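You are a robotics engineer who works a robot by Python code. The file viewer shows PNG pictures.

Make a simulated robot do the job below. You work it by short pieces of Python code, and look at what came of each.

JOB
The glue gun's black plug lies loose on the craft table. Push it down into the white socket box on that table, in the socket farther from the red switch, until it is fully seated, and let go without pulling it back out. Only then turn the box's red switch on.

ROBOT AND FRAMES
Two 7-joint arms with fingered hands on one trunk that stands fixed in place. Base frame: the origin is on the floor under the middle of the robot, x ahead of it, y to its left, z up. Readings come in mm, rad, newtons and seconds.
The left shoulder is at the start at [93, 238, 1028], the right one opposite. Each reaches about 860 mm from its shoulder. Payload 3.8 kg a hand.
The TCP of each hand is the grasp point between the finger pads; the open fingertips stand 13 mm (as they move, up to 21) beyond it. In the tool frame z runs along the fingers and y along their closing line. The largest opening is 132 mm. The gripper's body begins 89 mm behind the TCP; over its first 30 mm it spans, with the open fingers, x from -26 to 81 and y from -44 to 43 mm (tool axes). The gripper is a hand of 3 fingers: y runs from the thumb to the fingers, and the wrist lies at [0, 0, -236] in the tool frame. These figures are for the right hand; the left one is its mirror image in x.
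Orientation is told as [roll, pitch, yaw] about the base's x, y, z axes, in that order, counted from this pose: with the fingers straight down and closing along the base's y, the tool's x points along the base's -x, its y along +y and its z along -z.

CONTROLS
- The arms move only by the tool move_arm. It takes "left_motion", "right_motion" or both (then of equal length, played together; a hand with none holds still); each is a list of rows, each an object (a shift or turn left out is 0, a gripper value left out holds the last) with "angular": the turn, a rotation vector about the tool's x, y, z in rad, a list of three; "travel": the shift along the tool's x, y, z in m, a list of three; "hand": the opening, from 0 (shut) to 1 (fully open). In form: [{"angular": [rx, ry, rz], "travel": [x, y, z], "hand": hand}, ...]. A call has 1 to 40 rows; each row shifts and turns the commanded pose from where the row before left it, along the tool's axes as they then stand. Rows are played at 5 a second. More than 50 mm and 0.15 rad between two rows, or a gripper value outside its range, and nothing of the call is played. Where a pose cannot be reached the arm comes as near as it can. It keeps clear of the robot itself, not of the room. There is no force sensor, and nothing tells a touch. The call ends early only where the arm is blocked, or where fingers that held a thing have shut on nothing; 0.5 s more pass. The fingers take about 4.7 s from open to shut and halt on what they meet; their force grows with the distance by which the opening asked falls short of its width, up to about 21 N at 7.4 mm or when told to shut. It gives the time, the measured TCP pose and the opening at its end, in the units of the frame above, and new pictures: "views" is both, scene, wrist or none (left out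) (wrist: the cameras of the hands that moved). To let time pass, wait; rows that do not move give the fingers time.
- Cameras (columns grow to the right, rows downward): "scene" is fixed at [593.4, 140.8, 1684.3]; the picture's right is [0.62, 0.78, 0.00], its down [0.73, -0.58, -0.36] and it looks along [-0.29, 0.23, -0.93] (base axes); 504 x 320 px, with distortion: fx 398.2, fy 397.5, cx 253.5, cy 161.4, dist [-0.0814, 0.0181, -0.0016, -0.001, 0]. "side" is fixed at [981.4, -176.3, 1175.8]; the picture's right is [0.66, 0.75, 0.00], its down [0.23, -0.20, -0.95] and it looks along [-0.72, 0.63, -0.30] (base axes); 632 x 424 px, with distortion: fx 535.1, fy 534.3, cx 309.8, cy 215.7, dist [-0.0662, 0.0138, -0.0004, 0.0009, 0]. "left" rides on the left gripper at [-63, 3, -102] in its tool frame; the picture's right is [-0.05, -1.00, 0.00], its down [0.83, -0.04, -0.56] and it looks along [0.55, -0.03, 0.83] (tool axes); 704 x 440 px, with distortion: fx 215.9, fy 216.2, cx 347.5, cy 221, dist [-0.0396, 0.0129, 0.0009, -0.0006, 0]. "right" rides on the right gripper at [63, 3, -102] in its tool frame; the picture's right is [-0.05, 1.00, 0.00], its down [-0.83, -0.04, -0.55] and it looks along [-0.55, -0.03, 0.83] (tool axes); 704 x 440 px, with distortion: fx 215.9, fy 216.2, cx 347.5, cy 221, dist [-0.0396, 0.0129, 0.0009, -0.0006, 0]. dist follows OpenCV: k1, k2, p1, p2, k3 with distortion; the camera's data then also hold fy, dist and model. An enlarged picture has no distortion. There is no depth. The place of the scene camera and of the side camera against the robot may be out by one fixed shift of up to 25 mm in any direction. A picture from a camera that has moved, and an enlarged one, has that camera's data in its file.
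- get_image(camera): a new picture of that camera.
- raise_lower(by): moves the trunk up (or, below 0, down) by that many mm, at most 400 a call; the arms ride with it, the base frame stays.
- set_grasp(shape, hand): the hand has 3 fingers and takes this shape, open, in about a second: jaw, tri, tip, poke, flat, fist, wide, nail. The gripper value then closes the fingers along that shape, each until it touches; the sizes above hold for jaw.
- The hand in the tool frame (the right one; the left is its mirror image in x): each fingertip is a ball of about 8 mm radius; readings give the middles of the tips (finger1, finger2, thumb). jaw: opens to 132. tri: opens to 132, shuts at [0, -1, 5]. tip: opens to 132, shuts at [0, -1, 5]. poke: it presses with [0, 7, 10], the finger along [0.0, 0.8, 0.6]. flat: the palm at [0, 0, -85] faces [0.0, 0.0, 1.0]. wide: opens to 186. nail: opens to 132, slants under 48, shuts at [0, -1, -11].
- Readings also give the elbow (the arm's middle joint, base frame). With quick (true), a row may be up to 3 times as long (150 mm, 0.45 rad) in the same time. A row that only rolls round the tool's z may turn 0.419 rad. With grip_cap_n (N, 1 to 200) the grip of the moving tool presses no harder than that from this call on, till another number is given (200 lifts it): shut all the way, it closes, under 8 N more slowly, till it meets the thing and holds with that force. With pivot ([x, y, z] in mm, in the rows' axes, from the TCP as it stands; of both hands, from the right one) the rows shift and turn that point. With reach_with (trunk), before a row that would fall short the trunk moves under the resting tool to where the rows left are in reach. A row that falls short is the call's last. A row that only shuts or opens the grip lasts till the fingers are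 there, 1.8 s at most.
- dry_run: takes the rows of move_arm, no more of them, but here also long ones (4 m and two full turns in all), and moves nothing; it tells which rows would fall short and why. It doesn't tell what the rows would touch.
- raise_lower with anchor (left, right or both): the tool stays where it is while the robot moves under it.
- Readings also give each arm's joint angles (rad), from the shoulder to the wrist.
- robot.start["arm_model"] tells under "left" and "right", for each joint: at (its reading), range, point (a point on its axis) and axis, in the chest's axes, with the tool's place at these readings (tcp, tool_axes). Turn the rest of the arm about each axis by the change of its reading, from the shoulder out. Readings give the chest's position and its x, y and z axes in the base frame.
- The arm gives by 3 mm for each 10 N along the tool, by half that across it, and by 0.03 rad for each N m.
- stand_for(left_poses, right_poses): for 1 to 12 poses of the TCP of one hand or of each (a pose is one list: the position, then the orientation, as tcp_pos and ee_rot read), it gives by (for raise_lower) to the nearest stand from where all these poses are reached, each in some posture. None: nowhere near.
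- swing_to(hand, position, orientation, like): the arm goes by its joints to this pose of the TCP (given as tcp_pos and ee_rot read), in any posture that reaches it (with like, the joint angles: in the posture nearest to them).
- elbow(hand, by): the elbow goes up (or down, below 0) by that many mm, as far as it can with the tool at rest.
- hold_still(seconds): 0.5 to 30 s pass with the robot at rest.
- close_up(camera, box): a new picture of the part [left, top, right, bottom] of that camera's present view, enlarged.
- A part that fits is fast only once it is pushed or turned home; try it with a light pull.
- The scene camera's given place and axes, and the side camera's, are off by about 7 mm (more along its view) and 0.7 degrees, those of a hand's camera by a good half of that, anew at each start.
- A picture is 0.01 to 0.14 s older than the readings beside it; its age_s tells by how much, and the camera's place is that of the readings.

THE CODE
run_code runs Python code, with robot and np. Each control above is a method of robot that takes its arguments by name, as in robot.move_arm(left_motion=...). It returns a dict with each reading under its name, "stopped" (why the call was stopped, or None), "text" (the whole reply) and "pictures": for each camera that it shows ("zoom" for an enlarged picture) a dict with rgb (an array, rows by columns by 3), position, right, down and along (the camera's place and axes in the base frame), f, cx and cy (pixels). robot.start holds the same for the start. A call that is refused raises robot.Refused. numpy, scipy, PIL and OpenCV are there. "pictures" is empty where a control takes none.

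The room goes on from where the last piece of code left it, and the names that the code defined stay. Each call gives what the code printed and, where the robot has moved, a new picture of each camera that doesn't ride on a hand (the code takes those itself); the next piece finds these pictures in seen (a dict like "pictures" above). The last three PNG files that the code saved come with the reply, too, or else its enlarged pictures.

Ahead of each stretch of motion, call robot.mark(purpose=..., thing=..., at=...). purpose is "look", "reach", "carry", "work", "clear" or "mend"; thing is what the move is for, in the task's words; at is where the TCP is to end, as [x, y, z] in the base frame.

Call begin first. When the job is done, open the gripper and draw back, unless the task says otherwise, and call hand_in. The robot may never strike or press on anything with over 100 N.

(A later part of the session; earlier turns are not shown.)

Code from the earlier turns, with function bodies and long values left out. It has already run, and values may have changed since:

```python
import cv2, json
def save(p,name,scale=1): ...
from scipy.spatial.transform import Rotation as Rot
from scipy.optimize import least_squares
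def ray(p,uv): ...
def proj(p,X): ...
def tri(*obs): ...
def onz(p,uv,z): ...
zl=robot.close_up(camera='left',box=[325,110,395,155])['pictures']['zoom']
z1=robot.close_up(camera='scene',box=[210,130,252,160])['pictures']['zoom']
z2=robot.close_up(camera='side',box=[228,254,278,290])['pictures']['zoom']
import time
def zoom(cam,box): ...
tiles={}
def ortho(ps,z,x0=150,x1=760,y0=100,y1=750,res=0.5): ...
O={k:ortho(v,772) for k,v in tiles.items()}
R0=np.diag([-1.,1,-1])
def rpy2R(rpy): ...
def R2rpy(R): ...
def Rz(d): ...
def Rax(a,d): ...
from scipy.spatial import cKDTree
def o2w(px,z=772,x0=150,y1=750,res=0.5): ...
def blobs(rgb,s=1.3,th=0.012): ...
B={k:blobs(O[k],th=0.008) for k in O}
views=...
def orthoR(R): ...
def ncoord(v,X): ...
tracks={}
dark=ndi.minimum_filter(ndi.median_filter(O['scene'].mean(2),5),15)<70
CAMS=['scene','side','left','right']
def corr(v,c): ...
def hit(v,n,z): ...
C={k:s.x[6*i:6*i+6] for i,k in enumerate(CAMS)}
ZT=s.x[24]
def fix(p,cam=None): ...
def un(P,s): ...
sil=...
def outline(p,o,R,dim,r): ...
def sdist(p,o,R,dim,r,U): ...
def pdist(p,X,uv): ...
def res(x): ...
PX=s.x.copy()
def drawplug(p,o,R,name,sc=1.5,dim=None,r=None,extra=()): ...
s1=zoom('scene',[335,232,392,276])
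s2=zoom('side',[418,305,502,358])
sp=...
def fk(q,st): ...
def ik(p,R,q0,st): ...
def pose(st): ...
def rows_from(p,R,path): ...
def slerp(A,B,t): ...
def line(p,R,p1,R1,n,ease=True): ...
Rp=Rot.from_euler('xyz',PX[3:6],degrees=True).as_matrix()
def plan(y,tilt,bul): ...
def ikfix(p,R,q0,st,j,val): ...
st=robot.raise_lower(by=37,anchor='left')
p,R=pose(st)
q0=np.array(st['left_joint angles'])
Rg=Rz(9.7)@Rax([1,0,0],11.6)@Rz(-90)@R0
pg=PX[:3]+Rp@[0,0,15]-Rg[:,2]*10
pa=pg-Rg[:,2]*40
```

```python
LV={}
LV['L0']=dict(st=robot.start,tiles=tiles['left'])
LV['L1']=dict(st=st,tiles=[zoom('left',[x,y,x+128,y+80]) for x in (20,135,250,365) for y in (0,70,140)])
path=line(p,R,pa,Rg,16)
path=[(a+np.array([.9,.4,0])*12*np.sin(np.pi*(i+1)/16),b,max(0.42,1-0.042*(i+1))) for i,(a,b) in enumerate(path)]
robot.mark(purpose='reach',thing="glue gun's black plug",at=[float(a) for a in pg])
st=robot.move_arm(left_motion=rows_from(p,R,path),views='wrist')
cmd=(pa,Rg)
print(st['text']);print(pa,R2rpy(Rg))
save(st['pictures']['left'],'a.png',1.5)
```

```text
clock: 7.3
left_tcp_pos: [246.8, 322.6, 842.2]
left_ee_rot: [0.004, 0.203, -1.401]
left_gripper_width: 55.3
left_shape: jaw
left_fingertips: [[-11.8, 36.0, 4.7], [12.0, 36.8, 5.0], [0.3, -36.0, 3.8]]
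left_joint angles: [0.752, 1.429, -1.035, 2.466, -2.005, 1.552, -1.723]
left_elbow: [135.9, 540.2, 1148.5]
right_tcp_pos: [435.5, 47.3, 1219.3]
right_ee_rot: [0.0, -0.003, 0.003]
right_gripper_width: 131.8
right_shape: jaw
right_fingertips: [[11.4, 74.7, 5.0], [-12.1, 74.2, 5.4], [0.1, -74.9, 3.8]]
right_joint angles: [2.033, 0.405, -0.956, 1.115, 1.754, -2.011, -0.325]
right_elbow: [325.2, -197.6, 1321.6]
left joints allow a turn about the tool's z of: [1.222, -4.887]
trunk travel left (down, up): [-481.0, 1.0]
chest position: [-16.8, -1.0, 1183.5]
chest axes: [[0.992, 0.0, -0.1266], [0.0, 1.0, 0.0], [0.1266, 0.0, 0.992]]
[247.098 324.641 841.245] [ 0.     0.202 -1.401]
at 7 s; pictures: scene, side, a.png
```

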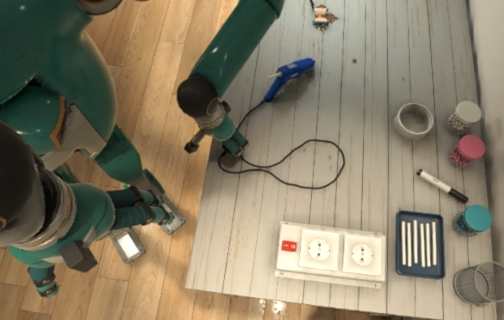

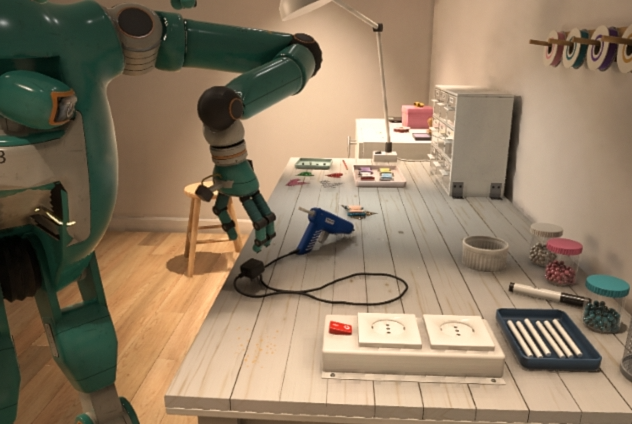

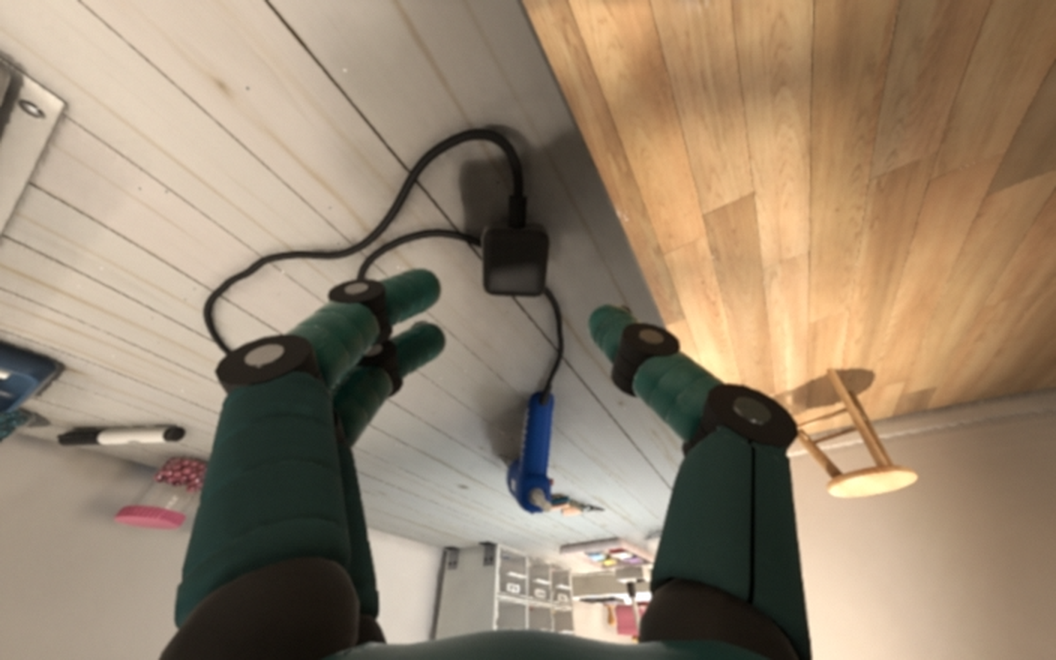

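```python
LV['L2']=dict(st=st,tiles=[zoom('left',[x,y,x+160,y+100]) for x in (0,135,270) for y in (0,85,170,255)])
zp2=zoom('left',[285,125,405,205]);zs2=zoom('side',[195,205,315,295]);zc2=zoom('scene',[190,115,270,175]);zf2=zoom('left',[240,160,440,260])
st_pre=st
def mkview(p,cam): return dict(cam=cam,pos=np.array(p['position'],float),R=orthoR(np.stack([p[a] for a in('right','down','along')],1)))
Psc=lambda: hit(corr(views['scene'],C['scene']),ncoord(views['scene'],o2w(B['scene'][:,:2])),ZT)
def addview(name,rad=8):
    tl=LV[name]['tiles'];views[name]=mkview(tl[0],'left');v=corr(views[name],C['left'])
    im=ortho([fix(t) for t in tl],ZT);O[name]=im
    b=blobs(im,th=0.008);W=o2w(b[:,:2],ZT);P=Psc()
    good=~dark[B['scene'][:,1].astype(int),B['scene'][:,0].astype(int)]
    tr=cKDTree(W[:,:2]);D=[]
    for i in tracks:
        for j in tr.query_ball_point(P[i,:2],rad):
            if b[j,2]==B['scene'][i,2]: D.append(W[j,:2]-P[i,:2])
    D=np.array(D);cnt=(np.linalg.norm(D[:,None]-D[None],axis=2)<1.2).sum(1);d0=D[cnt.argmax()]
    q=P[:,:2]+d0
    for thr in (1.8,1.5,1.0,0.7,0.6):
        d,j=tr.query(q);ok=(d<thr)&(b[j,2]==B['scene'][:,2])&good
        H,_=cv2.findHomography(P[ok,:2],W[j[ok],:2],cv2.RANSAC,0.5)
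        q=cv2.perspectiveTransform(P[None,:,:2].copy(),H)[0]
    print(name,d0,ok.sum(),np.median(d[ok]))
    for i in np.nonzero(ok)[0]:
        tracks.setdefault(i,{'scene':ncoord(views['scene'],o2w(B['scene'][i,:2]))[0]})[name]=ncoord(v,W[j[i]])[0]
addview('L1');addview('L2')
pt,Rt=pose(st);tipsW=pt+np.array(st['left_fingertips'])@Rt.T
drawplug(fix(zp2),PX[:3],Rp,'a.png');drawplug(fix(zs2),PX[:3],Rp,'b.png',extra=tipsW);drawplug(fix(zf2),PX[:3],Rp,'c.png',extra=tipsW)
```

```text
L1 [ 0.739 -0.586] 104 0.11137927266718163
L2 [-1.293 -3.824] 13 0.16389162029362073
at 7 s; pictures: a.png, b.png, c.png
```

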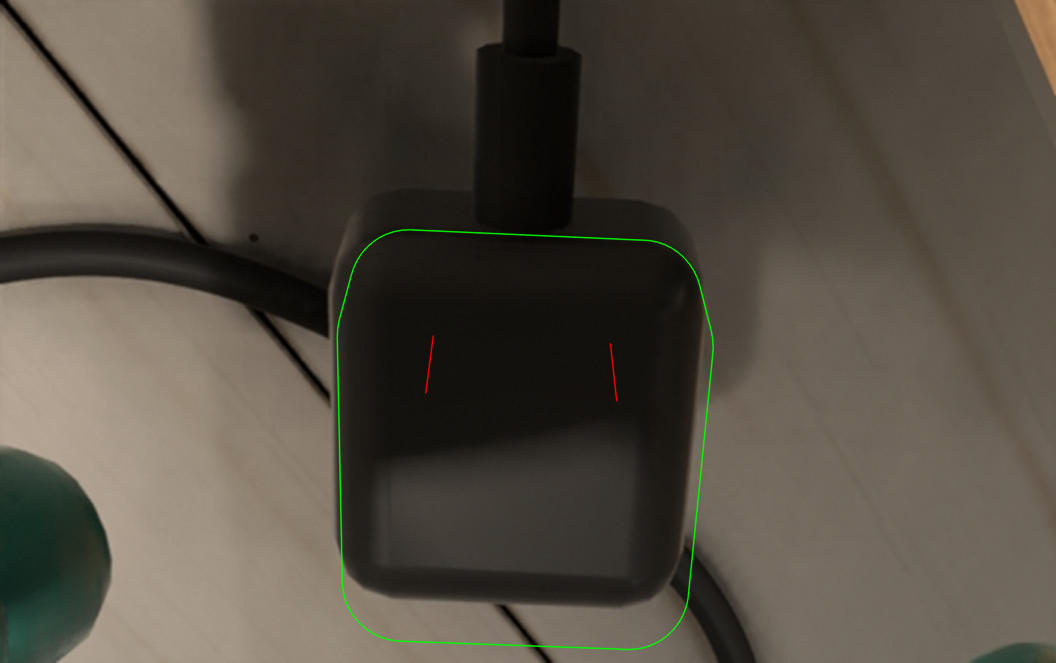

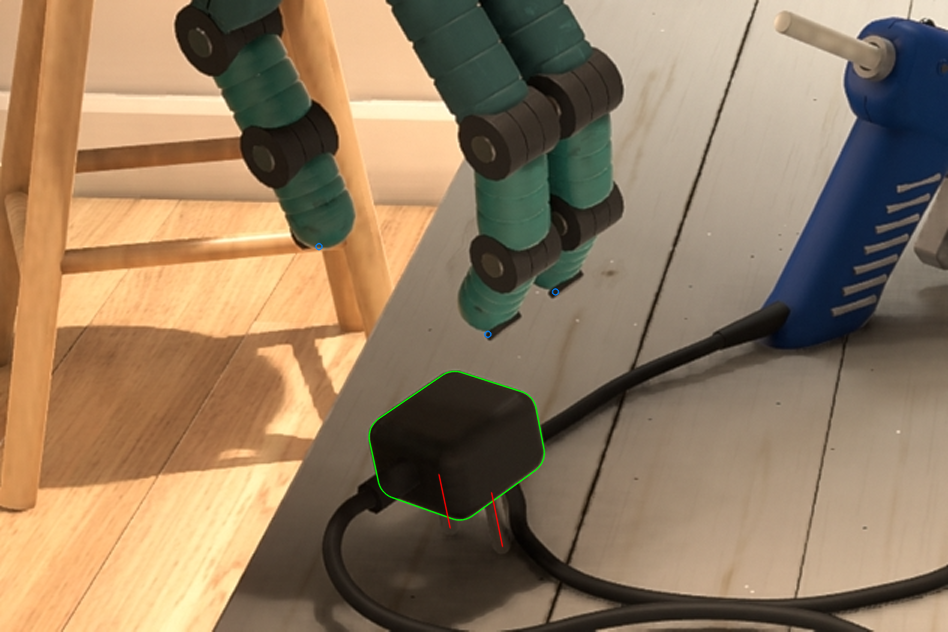

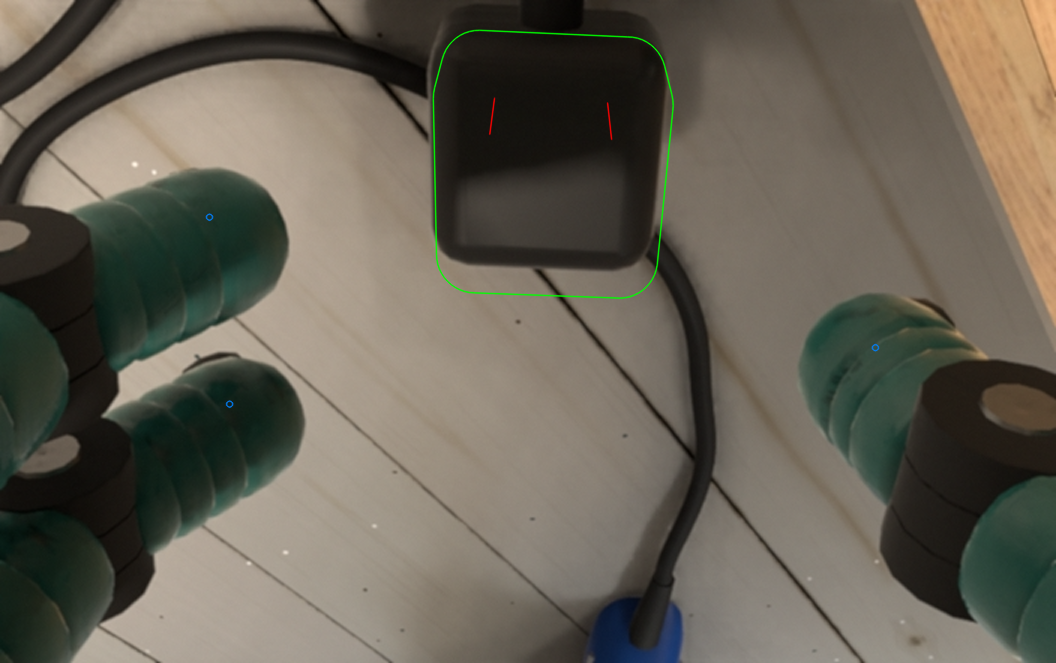

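```python
sil0=[(zl,'left',sil[0][1]),(z1,'scene',sil[1][1]),(z2,'side',sil[2][1]),
(zp2,'L2',un([(410,189),(455,191),(610,198),(645,201),(677,216),(694,250),(705,305),(698,400),(686,540),(674,579),(650,600),(620,606),(480,602),(385,597),(357,585),(340,558),(334,480),(329,370),(328,292),(342,238),(358,208),(380,194)],1.5))]
# known 3D points (robot's own fingertips): picture, view, uv, X, sigma, view whose reading gave X
known=[(zs2,'side',un((323,217),1.5),tipsW[2],1.0,'L2'),(zs2,'side',un((489,300),1.5),tipsW[0],1.0,'L2'),(zs2,'side',un((556,260),1.5),tipsW[1],1.5,'L2'),
(zf2,'L2',un((213,243),1.5),tipsW[0],1.0,'L2'),(zf2,'L2',un((237,423),1.5),tipsW[1],1.0,'L2'),(zf2,'L2',un((871,364),1.5),tipsW[2],1.0,'L2')]
VN={}
def withview(p,v):
    q=dict(p);q['position']=v['pos'];q['right'],q['down'],q['along']=v['R'].T;return q
def BA():
    global C,ZT,PX,VS,VN,Rp
    names=list(views);hv=[n for n in names if views[n]['cam'] in('left','right')]
    T=list(tracks.values())
    idx={k:np.array([i for i,t in enumerate(T) if k in t],int) for k in names}
    NN={k:np.array([t[k] for t in T if k in t]).reshape(-1,2) for k in names}
    def unpack(x):
        Cc={k:x[6*i:6*i+6] for i,k in enumerate(CAMS)}
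        vn={n:x[42+6*i:48+6*i] for i,n in enumerate(hv)}
        vs={n:corr(corr(views[n],vn.get(n,np.zeros(6))),Cc[views[n]['cam']]) for n in names}
        return Cc,vn,vs
    def res(x):
        zt=x[24];sh=x[25:28];px=x[28:42];r=[]
        Cc,vn,vs=unpack(x)
        P=hit(vs['scene'],NN['scene'],zt)
        for k in names[1:]:
            if len(idx[k])==0: continue
            e=(hit(vs[k],NN[k],zt)-P[idx[k]])[:,:2].ravel()/(0.35 if k=='side' else 0.25)
            r.append(np.sign(e)*np.sqrt(np.log1p(e*e)))
        o=px[:3];R=Rot.from_euler('xyz',px[3:6],degrees=True).as_matrix();L=px[10];sp=px[11]
        pp=[withview(p,vs[n]) for p,n,U in sil0]
        out=[sdist(q,o,R,px[6:9],px[9],s_[2]) for q,s_ in zip(pp,sil0)]
        W=lambda v:o+R@np.array(v);S=W([0,-px[12],px[13]])
        out+=[pdist(pp[2],W([sp,0,-L]),un((574,507),1.5)),pdist(pp[2],W([-sp,0,-L]),un((445,462),1.5)),pdist(pp[1],W([sp,0,-L]),un((612,455),2)),
              pdist(pp[0],S,un((700,304),1.5)),pdist(pp[1],S,un((318,541),2)),pdist(pp[2],S,un((243,388),1.5))]
        r.append(np.concatenate(out)/0.25)
        for n in hv: r+=[vn[n][:3]/0.6,vn[n][3:]/0.002]
        for i,k in enumerate(CAMS):
            c=Cc[k]
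            if i<2: r+= [(c[:3]-views[k]['R'].T@sh)/[4,4,7],c[3:]/0.008]
            else: r+=[c[:3]/[2.3,2.3,3.5],c[3:]/0.005]
        r.append(sh/12)
        for p,n,uv,X,sg,m in known:
            v=corr(views[m],vn[m]);X2=v['pos']+v['R']@views[m]['R'].T@(X-views[m]['pos'])
            r.append(pdist(withview(p,vs[n]),X2,uv)/sg)
        return np.concatenate(r)
    x0=np.concatenate([C[k] for k in CAMS]+[[ZT,0,0,0],PX]+[VN.get(n,np.zeros(6)) for n in hv])
    s=least_squares(res,x0,x_scale='jac',max_nfev=25)
    C,VN,VS=unpack(s.x);ZT=s.x[24];PX=s.x[28:42];Rp=Rot.from_euler('xyz',PX[3:6],degrees=True).as_matrix()
    sd=np.sqrt(np.diag(np.linalg.inv(s.jac.T@s.jac)))
    for k in C: print(k,C[k]*[1,1,1,57.3,57.3,57.3])
    for k in VN: print(' ',k,VN[k]*[1,1,1,57.3,57.3,57.3])
    print('zt',ZT,sd[24],'shift',s.x[25:28]);print('plug',PX,sd[28:34]);print('known',s.fun[-2*len(known):],'med',np.median(np.abs(s.fun)))
t=time.time();BA();print(time.time()-t)
for t_ in tracks.values(): t_.pop('L2',None)
addview('L2');BA()
```

```text
scene [-8.492 14.597  8.727  0.868  0.01  -0.258]
side [ -1.519  16.801 -13.459   0.276   0.494  -0.101]
left [ 0.97  -2.48  -1.853 -0.152  0.313  0.407]
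right [-3.173 -1.087  1.871 -0.117  0.083  0.01 ]
  left [ 0.389 -0.125 -0.222 -0.019 -0.076  0.02 ]
  right [-0.216 -0.074  0.055 -0.019  0.013  0.002]
  L1 [-0.047 -0.274  0.397 -0.02  -0.069 -0.023]
  L2 [ 0.087  0.773  0.087 -0.027  0.223  0.058]
zt 751.2168885922978 0.9587512746269867 shift [  6.206 -11.363 -12.013]
plug [244.912 336.933 769.63   11.619  -0.183   9.837  33.769  35.678  23.91    5.9    17.204   9.695  32.307  14.063] [0.532 0.488 0.938 0.328 0.37  0.259]
known [-0.449 -0.019 -0.05   0.628 -0.11   0.198 -0.809 -0.742 -1.274 -0.037  0.796  0.187] med 0.335552814141965
5.33698034286499
L2 [ 0.899 -1.466] 59 0.12171002596008094
scene [-7.722 15.141  8.135  0.885 -0.023 -0.308]
side [ -0.367  16.627 -14.036   0.279   0.436  -0.114]
left [ 1.111 -2.682 -2.568 -0.211  0.294  0.296]
right [-3.185 -0.254  1.974 -0.112  0.109 -0.033]
  left [ 0.304 -0.17  -0.176  0.02  -0.02   0.085]
  right [-0.217 -0.017  0.058 -0.018  0.017 -0.005]
  L1 [-0.083 -0.354  0.437  0.016 -0.017  0.038]
  L2 [ 0.211  0.786 -0.061 -0.102  0.112 -0.086]
zt 751.5415336242545 0.9518319880013283 shift [  7.243 -11.038 -11.704]
plug [245.317 336.798 769.93   11.573  -0.299   9.926  33.804  35.706  23.958   5.916  17.162   9.699  32.341  14.064] [0.518 0.484 0.934 0.327 0.364 0.259]
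known [-0.435  0.074 -0.094  0.521 -0.15   0.109 -0.66  -0.64  -1.167 -0.066  0.509  0.344] med 0.3274570784508229
at 7 s; pictures: none, as the robot has not moved
```

```python
def truepose(name):
    pt,Rt=pose(LV[name]['st']);v=corr(views[name],VN[name]);Q=v['R']@views[name]['R'].T
    return v['pos']+Q@(pt-views[name]['pos']),Q@Rt
pt,Rt=truepose('L2')
Rg=Rz(PX[5])@Rax([1,0,0],PX[3])@Rz(-90)@R0
pg=PX[:3]-Rg[:,2]*19.5
print(Rt.T@(pg-pt),np.degrees(Rot.from_matrix(Rt.T@Rg).as_rotvec()),pg)
path=[(a,b,h) for (a,b),h in zip(line(pt,Rt,pg,Rg,5),(0.42,0.41,0.39,0.37,0.35))]
robot.mark(purpose='reach',thing="glue gun's black plug",at=[float(a) for a in pg])
st=robot.move_arm(left_motion=rows_from(pt,Rt,path))
def brief(st): print(st['stopped'],{k:st[k] for k in st if k.startswith('left') or k in('clock','chest position')})
brief(st)
zs3=zoom('side',[215,235,295,295]);zf3=zoom('left',[250,160,440,275])
pt,Rt=pose(st);tw=pt+np.array(st['left_fingertips'])@Rt.T
drawplug(fix(zs3),PX[:3],Rp,'a.png',extra=tw);drawplug(fix(zf3),PX[:3],Rp,'b.png',extra=tw)
```

```text
[-1.472  1.256 54.753] [ 0.218 -0.157 -0.059] [245.991 332.944 789.034]
None {'clock': 8.7, 'left_tcp_pos': [246.7, 333.5, 786.2], 'left_ee_rot': [0.004, 0.201, -1.4], 'left_gripper_width': 46.8, 'left_shape': 'jaw', 'left_fingertips': [[-12.3, 31.8, 5.6], [12.2, 32.3, 5.8], [-0.2, -33.0, 3.9]], 'left_joint angles': [0.66, 1.372, -1.107, 2.361, -2.159, 1.466, -1.761], 'left_elbow': [124.9, 540.5, 1121.5], "left joints allow a turn about the tool's z of": [1.222, -5.236], 'chest position': [-16.8, -1.0, 1183.5]}
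at 9 s; pictures: scene, side, a.png, b.png
```

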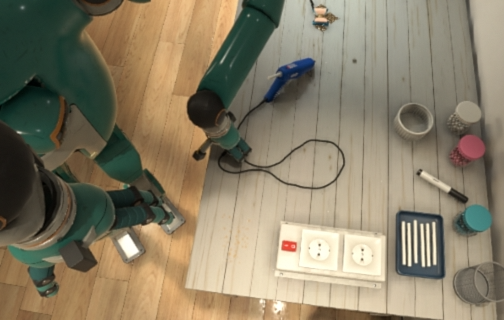

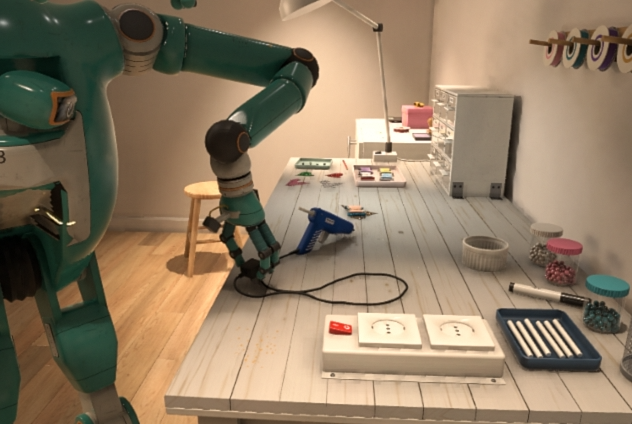

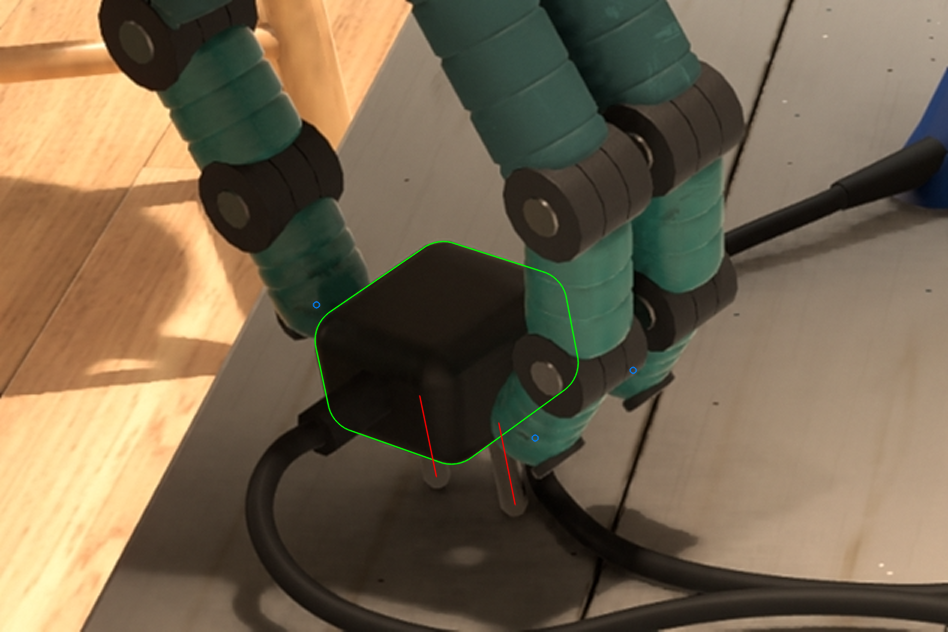

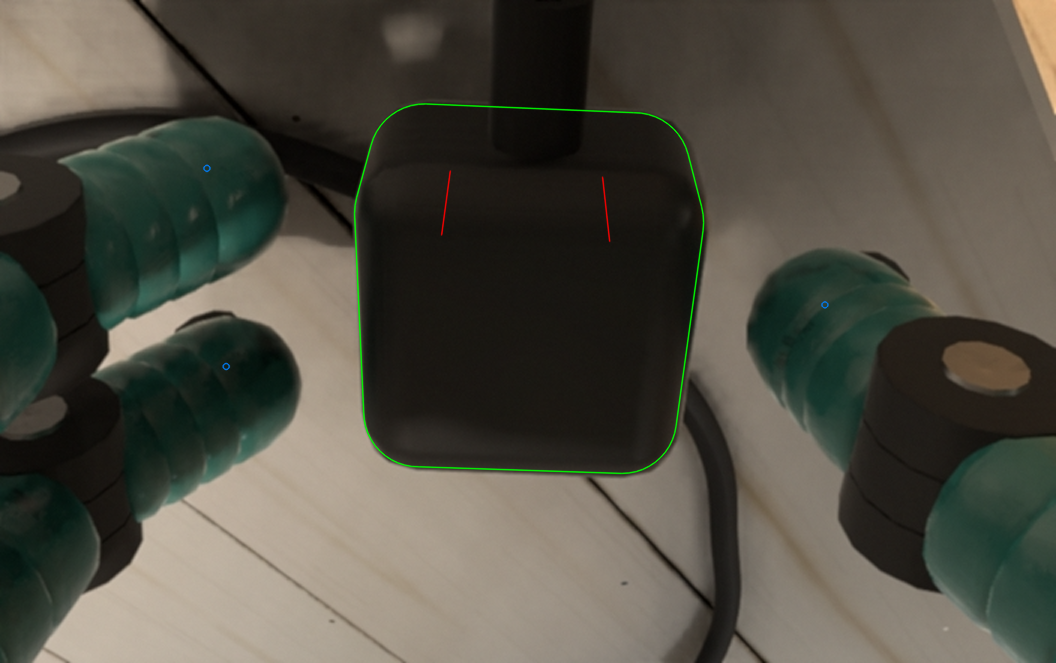

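```python
def onplane(p,uv,o,n):
    a,d=ray(p,uv);return a+d*((o-a)@n)/(d@n)
print('plug in tool',Rt.T@(PX[:3]-pt))
for nm,uv,x in (('nail1',(536,477),-17),('nail2',(627,410),7),('ball1',(538,424),-12),('ball1 bottom',(530,464),-12),('thumb nail',(302,339),-5),('thumb',(322,297),0)):
    X=onplane(fix(zs3),un(uv,1.5),pt+Rt[:,0]*x,Rt[:,0]);print(nm,'tool',Rt.T@(X-pt),'plug',Rp.T@(X-PX[:3]))
```

```text
plug in tool [ 0.167 -0.869 16.635]
nail1 tool [-17.     35.565   9.675] plug [ 36.38  -17.285   6.954]
nail2 tool [ 7.    34.695 10.335] plug [35.592  6.718  6.27 ]
ball1 tool [-12.     32.948   2.696] plug [ 33.784 -12.269  13.93 ]
ball1 bottom tool [-12.     28.954  12.006] plug [ 29.784 -12.264   4.623]
thumb nail tool [ -5.    -32.93    8.445] plug [-32.073  -5.048   8.215]
thumb tool [ -0.    -31.179   1.956] plug [-30.301  -0.048  14.697]
at 9 s; pictures: none, as the robot has not moved
```

```python
st=robot.move_arm(left_motion=[{'travel':[0,-0.0006,-0.002],'hand':0.31},{'hand':0.0},{'hand':0.0}])
brief(st)
zs3=zoom('side',[215,235,295,295]);zf3=zoom('left',[250,160,440,275])
pt,Rt=pose(st);tw=pt+np.array(st['left_fingertips'])@Rt.T
drawplug(fix(zs3),PX[:3],Rp,'a.png',extra=tw);drawplug(fix(zf3),PX[:3],Rp,'b.png',extra=tw)
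```

```text
None {'clock': 10.2, 'left_tcp_pos': [245.8, 332.0, 789.6], 'left_ee_rot': [0.006, 0.201, -1.4], 'left_gripper_width': 28.9, 'left_shape': 'jaw', 'left_fingertips': [[-11.7, 23.3, 4.7], [12.1, 22.8, 4.6], [-0.1, -22.3, 4.1]], 'left_joint angles': [0.661, 1.375, -1.105, 2.368, -2.157, 1.471, -1.756], 'left_elbow': [129.4, 537.7, 1124.5], "left joints allow a turn about the tool's z of": [1.222, -5.236], 'chest position': [-16.8, -1.0, 1183.5]}
at 10 s; pictures: scene, side, a.png, b.png
```

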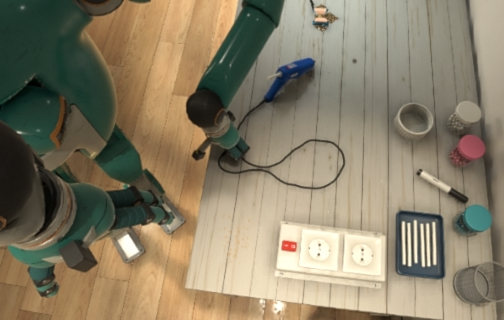

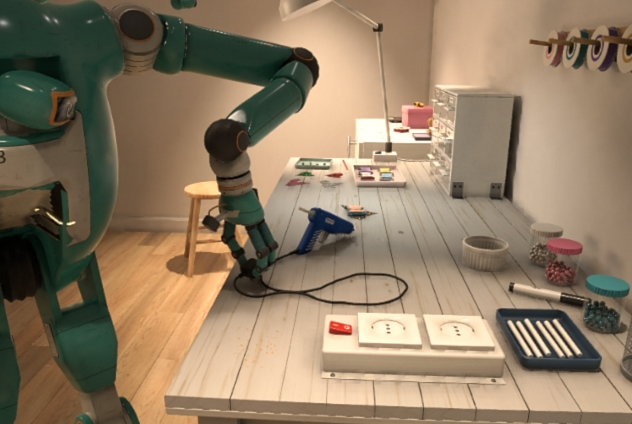

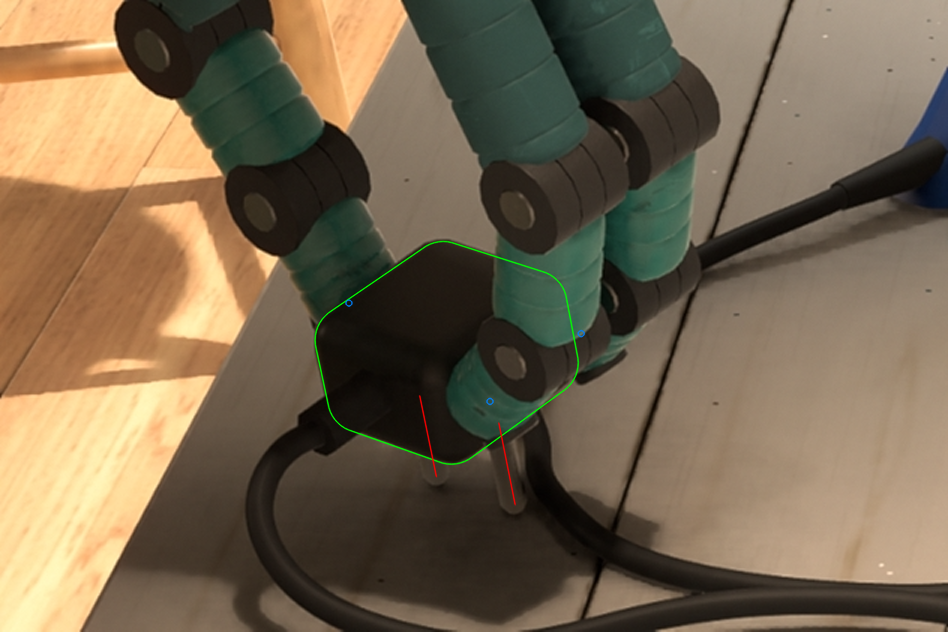

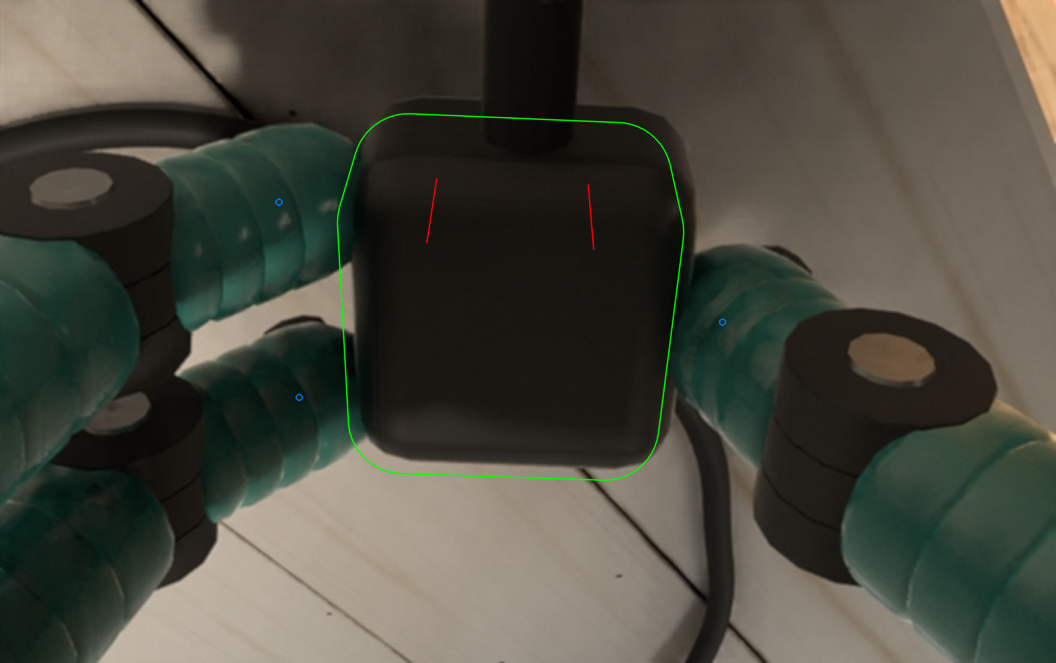

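```python
p,R=pose(st)
from scipy.interpolate import PchipInterpolator as PC
kn=[0,2,5,9,14]
pos=PC(kn,[p,p+[1,-3,16],[275,325,848],[355,322,872],[440,335,875]])
yaw=PC(kn,[-80.2,-80,-65,-34,2]);til=PC(kn,[11.6,10.5,4,0,0])
path=[(pos(i),Rax([np.cos(.172),np.sin(.172),0],float(til(i)))@Rz(float(yaw(i)))@R0) for i in range(1,15)]
rows=rows_from(p,R,path);print(max(np.linalg.norm(r['angular']) for r in rows))
d=robot.dry_run(left_motion=rows)['text'];print(d)
if d.startswith('every'):
    robot.mark(purpose='carry',thing="glue gun's black plug",at=[634,401,845])
    st=robot.move_arm(left_motion=rows,views='wrist');brief(st)
    save(st['pictures']['left'],'a.png',1.5)
    zf4=zoom('left',[250,160,440,275]);save(zf4,'b.png',1.5)
    uv=proj(fix(robot.start['pictures']['side'],'side'),pose(st)[0]-[0,0,12])[0]
    zs4=zoom('side',[uv[0]-45,uv[1]-32,uv[0]+45,uv[1]+32]);save(zs4,'c.png',1.5)
```

```text
0.14593989335345614
every row is in reach
left fingertips at the last pose, as now bent (base frame): [[452.0, 359.0, 870.0], [428.0, 359.0, 870.0], [441.0, 314.0, 871.0]]
None {'clock': 13.4, 'left_tcp_pos': [441.4, 336.2, 874.6], 'left_ee_rot': [0.0, 0.008, 0.039], 'left_gripper_width': 28.8, 'left_shape': 'jaw', 'left_fingertips': [[-11.7, 23.3, 4.7], [12.1, 22.8, 4.6], [-0.1, -22.3, 4.1]], 'left_joint angles': [0.948, 1.229, -0.881, 1.761, -1.737, 1.513, -0.833], 'left_elbow': [196.0, 504.1, 1135.9], "left joints allow a turn about the tool's z of": [2.094, -3.84], 'chest position': [-17.4, -0.1, 1184.0]}
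at 13 s; pictures: scene, side, a.png, b.png, c.png
```

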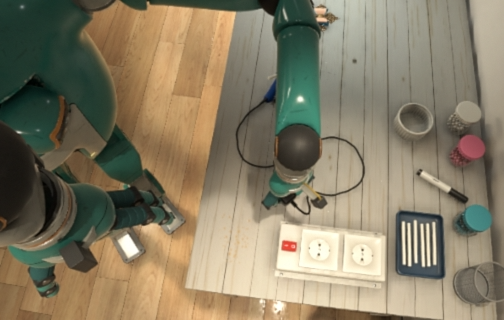

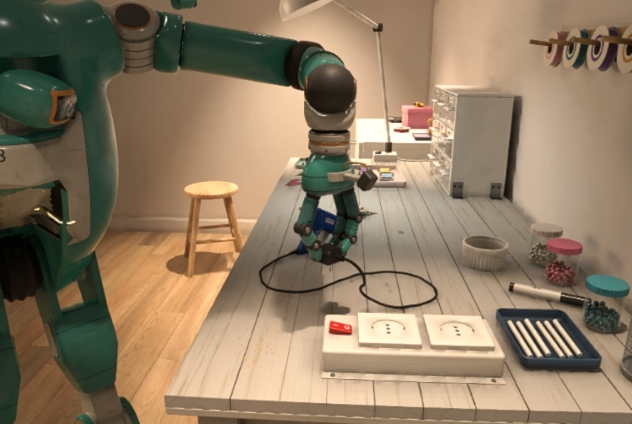

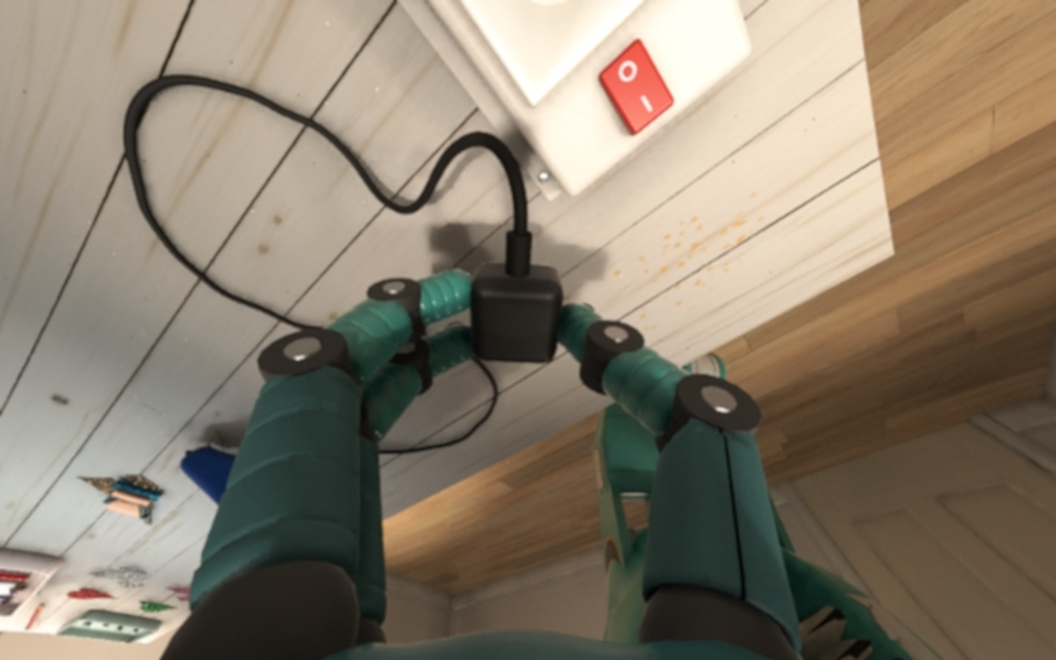

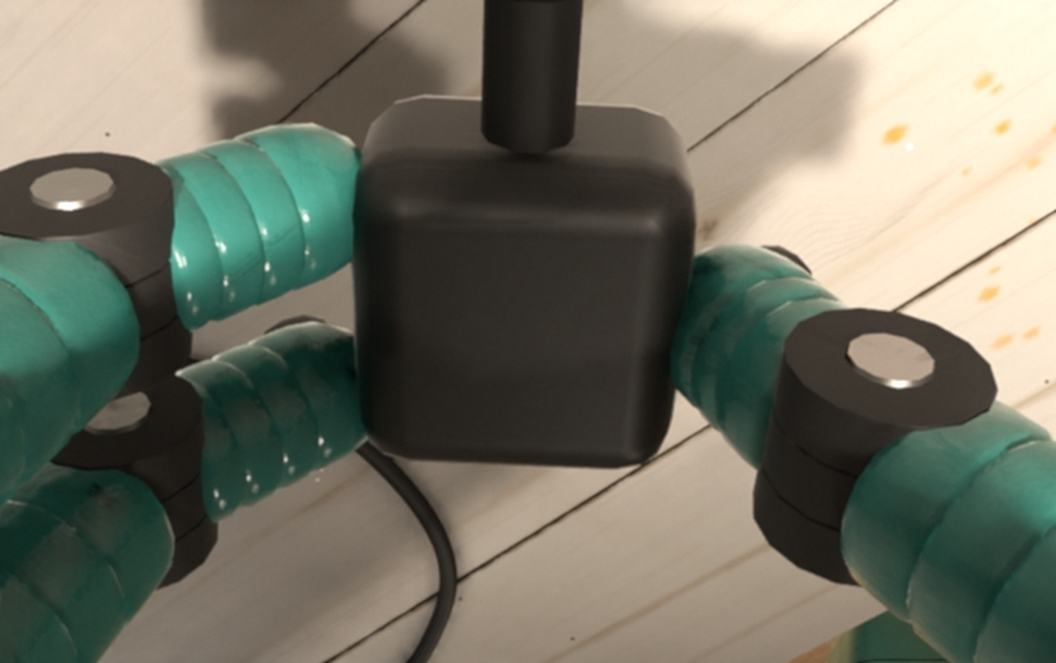

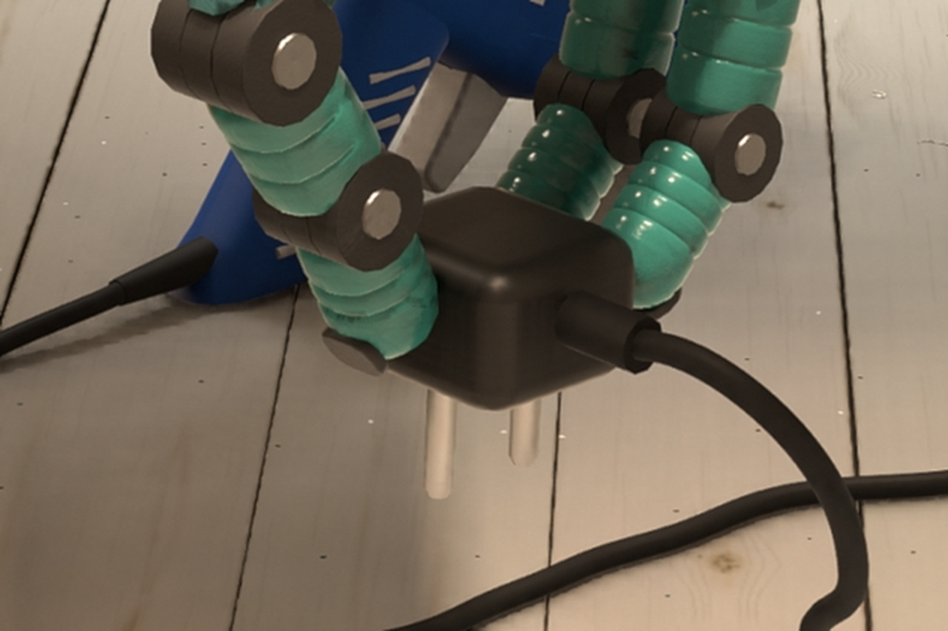

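```python
LV['L3']=dict(st=st,tiles=[zoom('left',[x,y,x+160,y+100]) for x in (0,135,270,405,540) for y in (0,85,170)])
zsw3=zoom('left',[365,15,485,100])
addview('L3');BA()
for k,(a,b) in sp.items(): print(k,*tri((fix(s1),un(a,2)),(fix(s2),un(b,1.5))))
H1=tri((fix(s1),un(sp['h1'][0],2)),(fix(s2),un(sp['h1'][1],1.5)))[0];H2=tri((fix(s1),un(sp['h2'][0],2)),(fix(s2),un(sp['h2'][1],1.5)))[0]
SOCK=(H1+H2)/2
print(robot.stand_for(left_poses=[list(SOCK+[0,0,z])+[0,0,0.78] for z in (0,80)])['text'])
```

```text
L3 [-0.517  3.539] 117 0.13450068287042208
scene [-6.362 14.554  9.263  0.888 -0.088 -0.515]
side [  3.084  16.454 -12.403   0.28    0.23   -0.182]
left [ 0.928 -2.614 -2.119 -0.219  0.447  0.153]
right [-2.137  0.077  2.658 -0.112  0.219 -0.186]
  left [-0.116 -0.142 -0.143  0.031 -0.06   0.04 ]
  right [-0.145  0.005  0.078 -0.018  0.035 -0.03 ]
  L1 [-0.509 -0.319  0.473  0.027 -0.056 -0.006]
  L2 [ 0.159  0.947 -0.08  -0.101  0.116 -0.098]
  L3 [ 1.027 -0.039  0.095 -0.04   0.113  0.074]
zt 751.5878052450547 0.7983411759490741 shift [  7.952  -8.659 -12.067]
plug [245.091 337.157 769.965  11.583  -0.305  10.145  33.77   35.671  23.935   5.909  17.147   9.69   32.31   14.055] [0.481 0.454 0.795 0.328 0.364 0.246]
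known [-0.484 -0.003 -0.302  0.525 -0.233  0.115 -0.919 -0.888 -1.5   -0.234  0.464  0.336] med 0.3270467198431038
h1 [629.617 410.67  793.61 ] [0.1, 0.1]
h2 [644.577 395.658 793.753] [0.1, 0.1]
c [637.122 403.125 794.114] [0.1, 0.1]
clipL [621.488 387.76  795.914] [0.1, 0.1]
clipR [652.759 418.819 796.135] [0.0, 0.0]
cFL [636.96  344.881 795.686] [0.2, 0.2]
cFR [695.407 402.766 795.71 ] [0.2, 0.2]
cBL [579.329 402.836 796.183] [0.2, 0.2]
cBR [637.343 460.87  796.152] [0.2, 0.2]
by: -200.0
at 13 s; pictures: scene, side, 162_zoom.png, 163_zoom.png, 164_zoom.png
```

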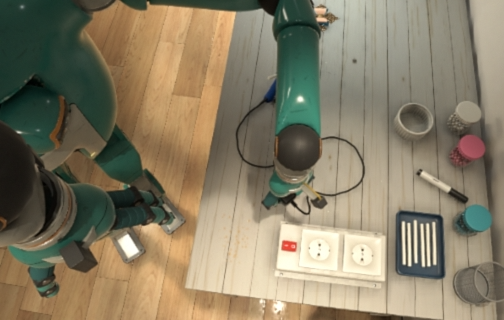

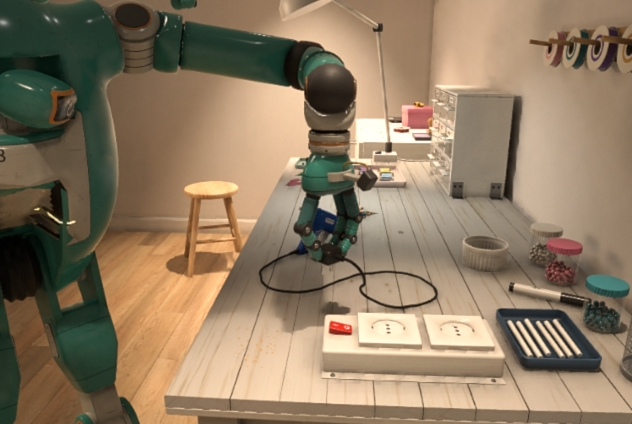

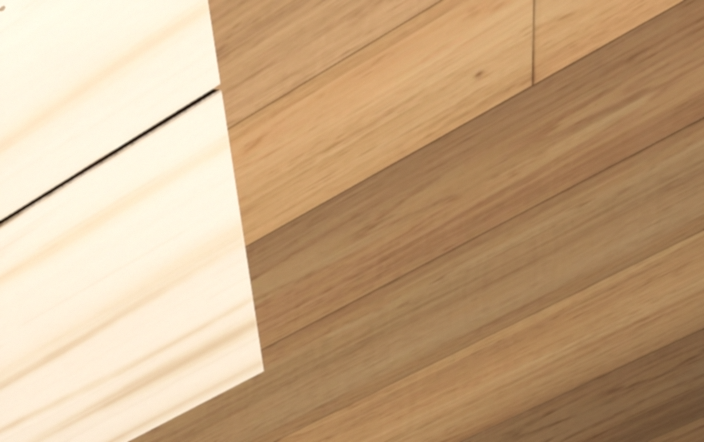

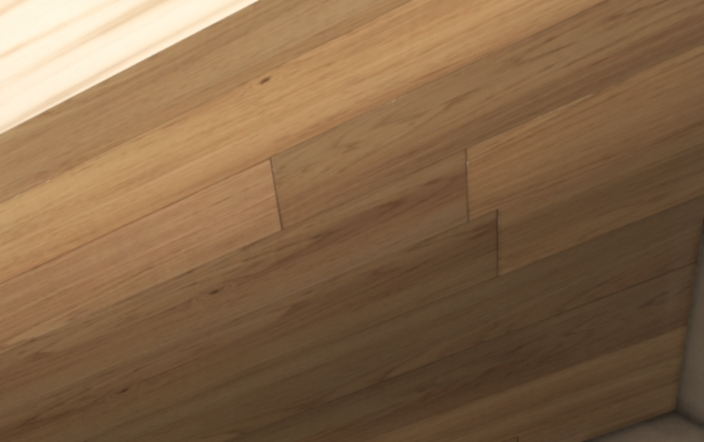

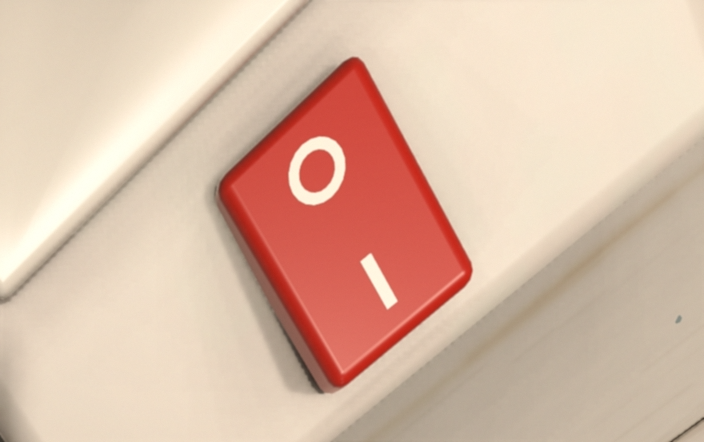

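```python
def fake(x,z,deg):
    c,s_=np.cos(np.radians(deg)),np.sin(np.radians(deg));return {'chest position':[x,0,z],'chest axes':[[c,0,-s_],[0,1,0],[s_,0,c]]}
for nm,f in (('-147',fake(50.2,1033.5,30.3)),('-200',fake(60,978,35.3))):
    print(nm)
    q=np.array(st['left_joint angles'])
    for P_,y in (([441,336,875],2),([540,370,875],25),(SOCK+[0,0,60],45),(SOCK+[0,0,10],45),(SOCK+[0,0,80],45),([517,284,800],45)):
        q,e=ik(np.array(P_,float),Rz(y)@R0,q,f);print(q,round(e,2),fk(q,f)[2])
```

```text
-147
[ 1.312  1.617 -0.503  2.052 -1.398  1.741 -0.702] 0.0 [ 222.927  532.982 1055.869]
[ 1.508  1.399 -0.634  1.612 -1.585  1.852 -0.563] 0.0 [ 283.546  499.988 1029.031]
[ 1.715  1.154 -0.772  1.028 -1.794  1.818 -0.561] 0.0 [ 347.818  439.574 1023.444]
[ 1.624  1.139 -0.777  1.046 -1.801  1.727 -0.555] 0.0 [ 343.323  442.635 1000.326]
[ 1.756  1.156 -0.772  1.012 -1.795  1.854 -0.568] 0.0 [ 350.098  437.034 1033.06 ]
[ 1.437  1.28  -0.722  1.827 -1.662  1.734  0.059] 0.0 [299.789 484.455 990.599]
-200
[ 1.49   1.654 -0.423  2.024 -1.296  1.882 -0.679] 0.0 [ 235.73   529.681 1012.394]
[ 1.693  1.436 -0.589  1.597 -1.541  1.987 -0.546] 0.0 [297.525 496.274 990.081]
[ 1.892  1.206 -0.749  1.039 -1.794  1.937 -0.554] 0.0 [357.743 439.366 989.56 ]
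[ 1.78   1.209 -0.744  1.093 -1.785  1.844 -0.532] 0.0 [350.88  447.572 965.548]
[ 1.943  1.199 -0.754  1.007 -1.802  1.972 -0.568] 0.0 [360.816 434.712 999.959]
[ 1.619  1.355 -0.691  1.854 -1.555  1.826  0.092] 0.0 [310.357 486.527 960.585]
at 13 s; pictures: none, as the robot has not moved
```

```python
robot.mark(purpose='carry',thing="glue gun's black plug",at=[637,403,845])
st=robot.raise_lower(by=-155,anchor='left');brief(st)
p,R=pose(st)
Rs=Rz(44.9)@R0
pa=SOCK+[0,0,72]
path=line(p,R,pa,Rs,10)
print(robot.dry_run(left_motion=rows_from(p,R,path+line(pa,Rs,SOCK+[0,0,5],Rs,4)))['text'])
```

```text
None {'clock': 17.0, 'left_tcp_pos': [440.2, 337.4, 874.4], 'left_ee_rot': [-0.004, 0.001, 0.036], 'left_gripper_width': 29.3, 'left_shape': 'jaw', 'left_fingertips': [[-11.7, 23.3, 4.7], [12.4, 21.5, 5.3], [0.7, -22.4, 4.2]], 'left_joint angles': [1.323, 1.627, -0.483, 2.047, -1.382, 1.754, -0.703], 'left_elbow': [223.7, 531.8, 1051.8], 'chest position': [50.7, 1.4, 1025.6]}
every row is in reach
left fingertips at the last pose, as now bent (base frame): [[630.0, 428.0, 793.0], [614.0, 410.0, 793.0], [654.0, 386.0, 794.0]]
at 17 s; pictures: scene, side
```

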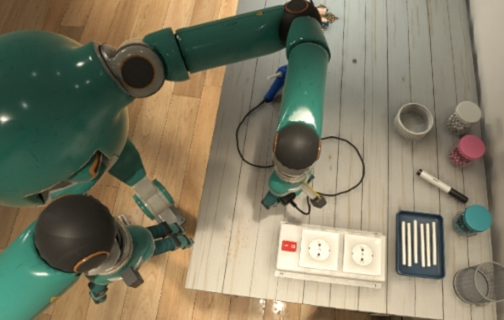

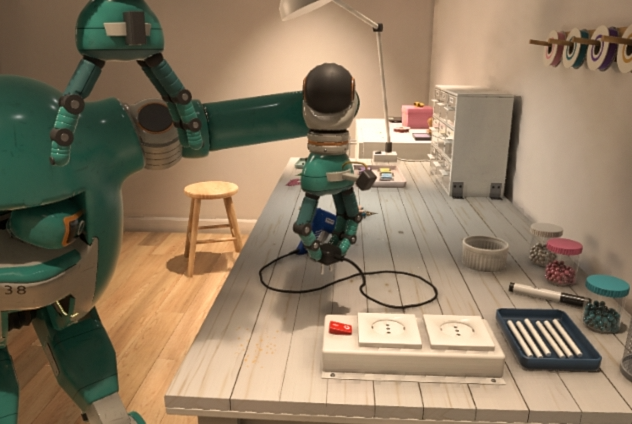

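```python
pa=SOCK+[0,0,74]
path=line(p,R,pa,Rs,11)
st=robot.move_arm(left_motion=rows_from(p,R,path),views='wrist');brief(st)
save(st['pictures']['left'],'a.png',1.5)
zf5=zoom('left',[265,140,425,250]);save(zf5,'b.png',1.5)
zs5=zoom('side',[400,262,520,345]);save(zs5,'c.png',1.5)
```

```text
None {'clock': 19.7, 'left_tcp_pos': [638.4, 402.5, 867.2], 'left_ee_rot': [0.003, 0.006, 0.781], 'left_gripper_width': 29.3, 'left_shape': 'jaw', 'left_fingertips': [[-11.7, 23.3, 4.7], [12.4, 21.5, 5.3], [0.7, -22.4, 4.2]], 'left_joint angles': [1.808, 1.176, -0.857, 1.002, -1.737, 1.831, -0.571], 'left_elbow': [349.1, 435.8, 1032.4], "left joints allow a turn about the tool's z of": [2.443, -3.491], 'chest position': [50.9, 1.3, 1025.2]}
at 20 s; pictures: scene, side, a.png, b.png, c.png
```

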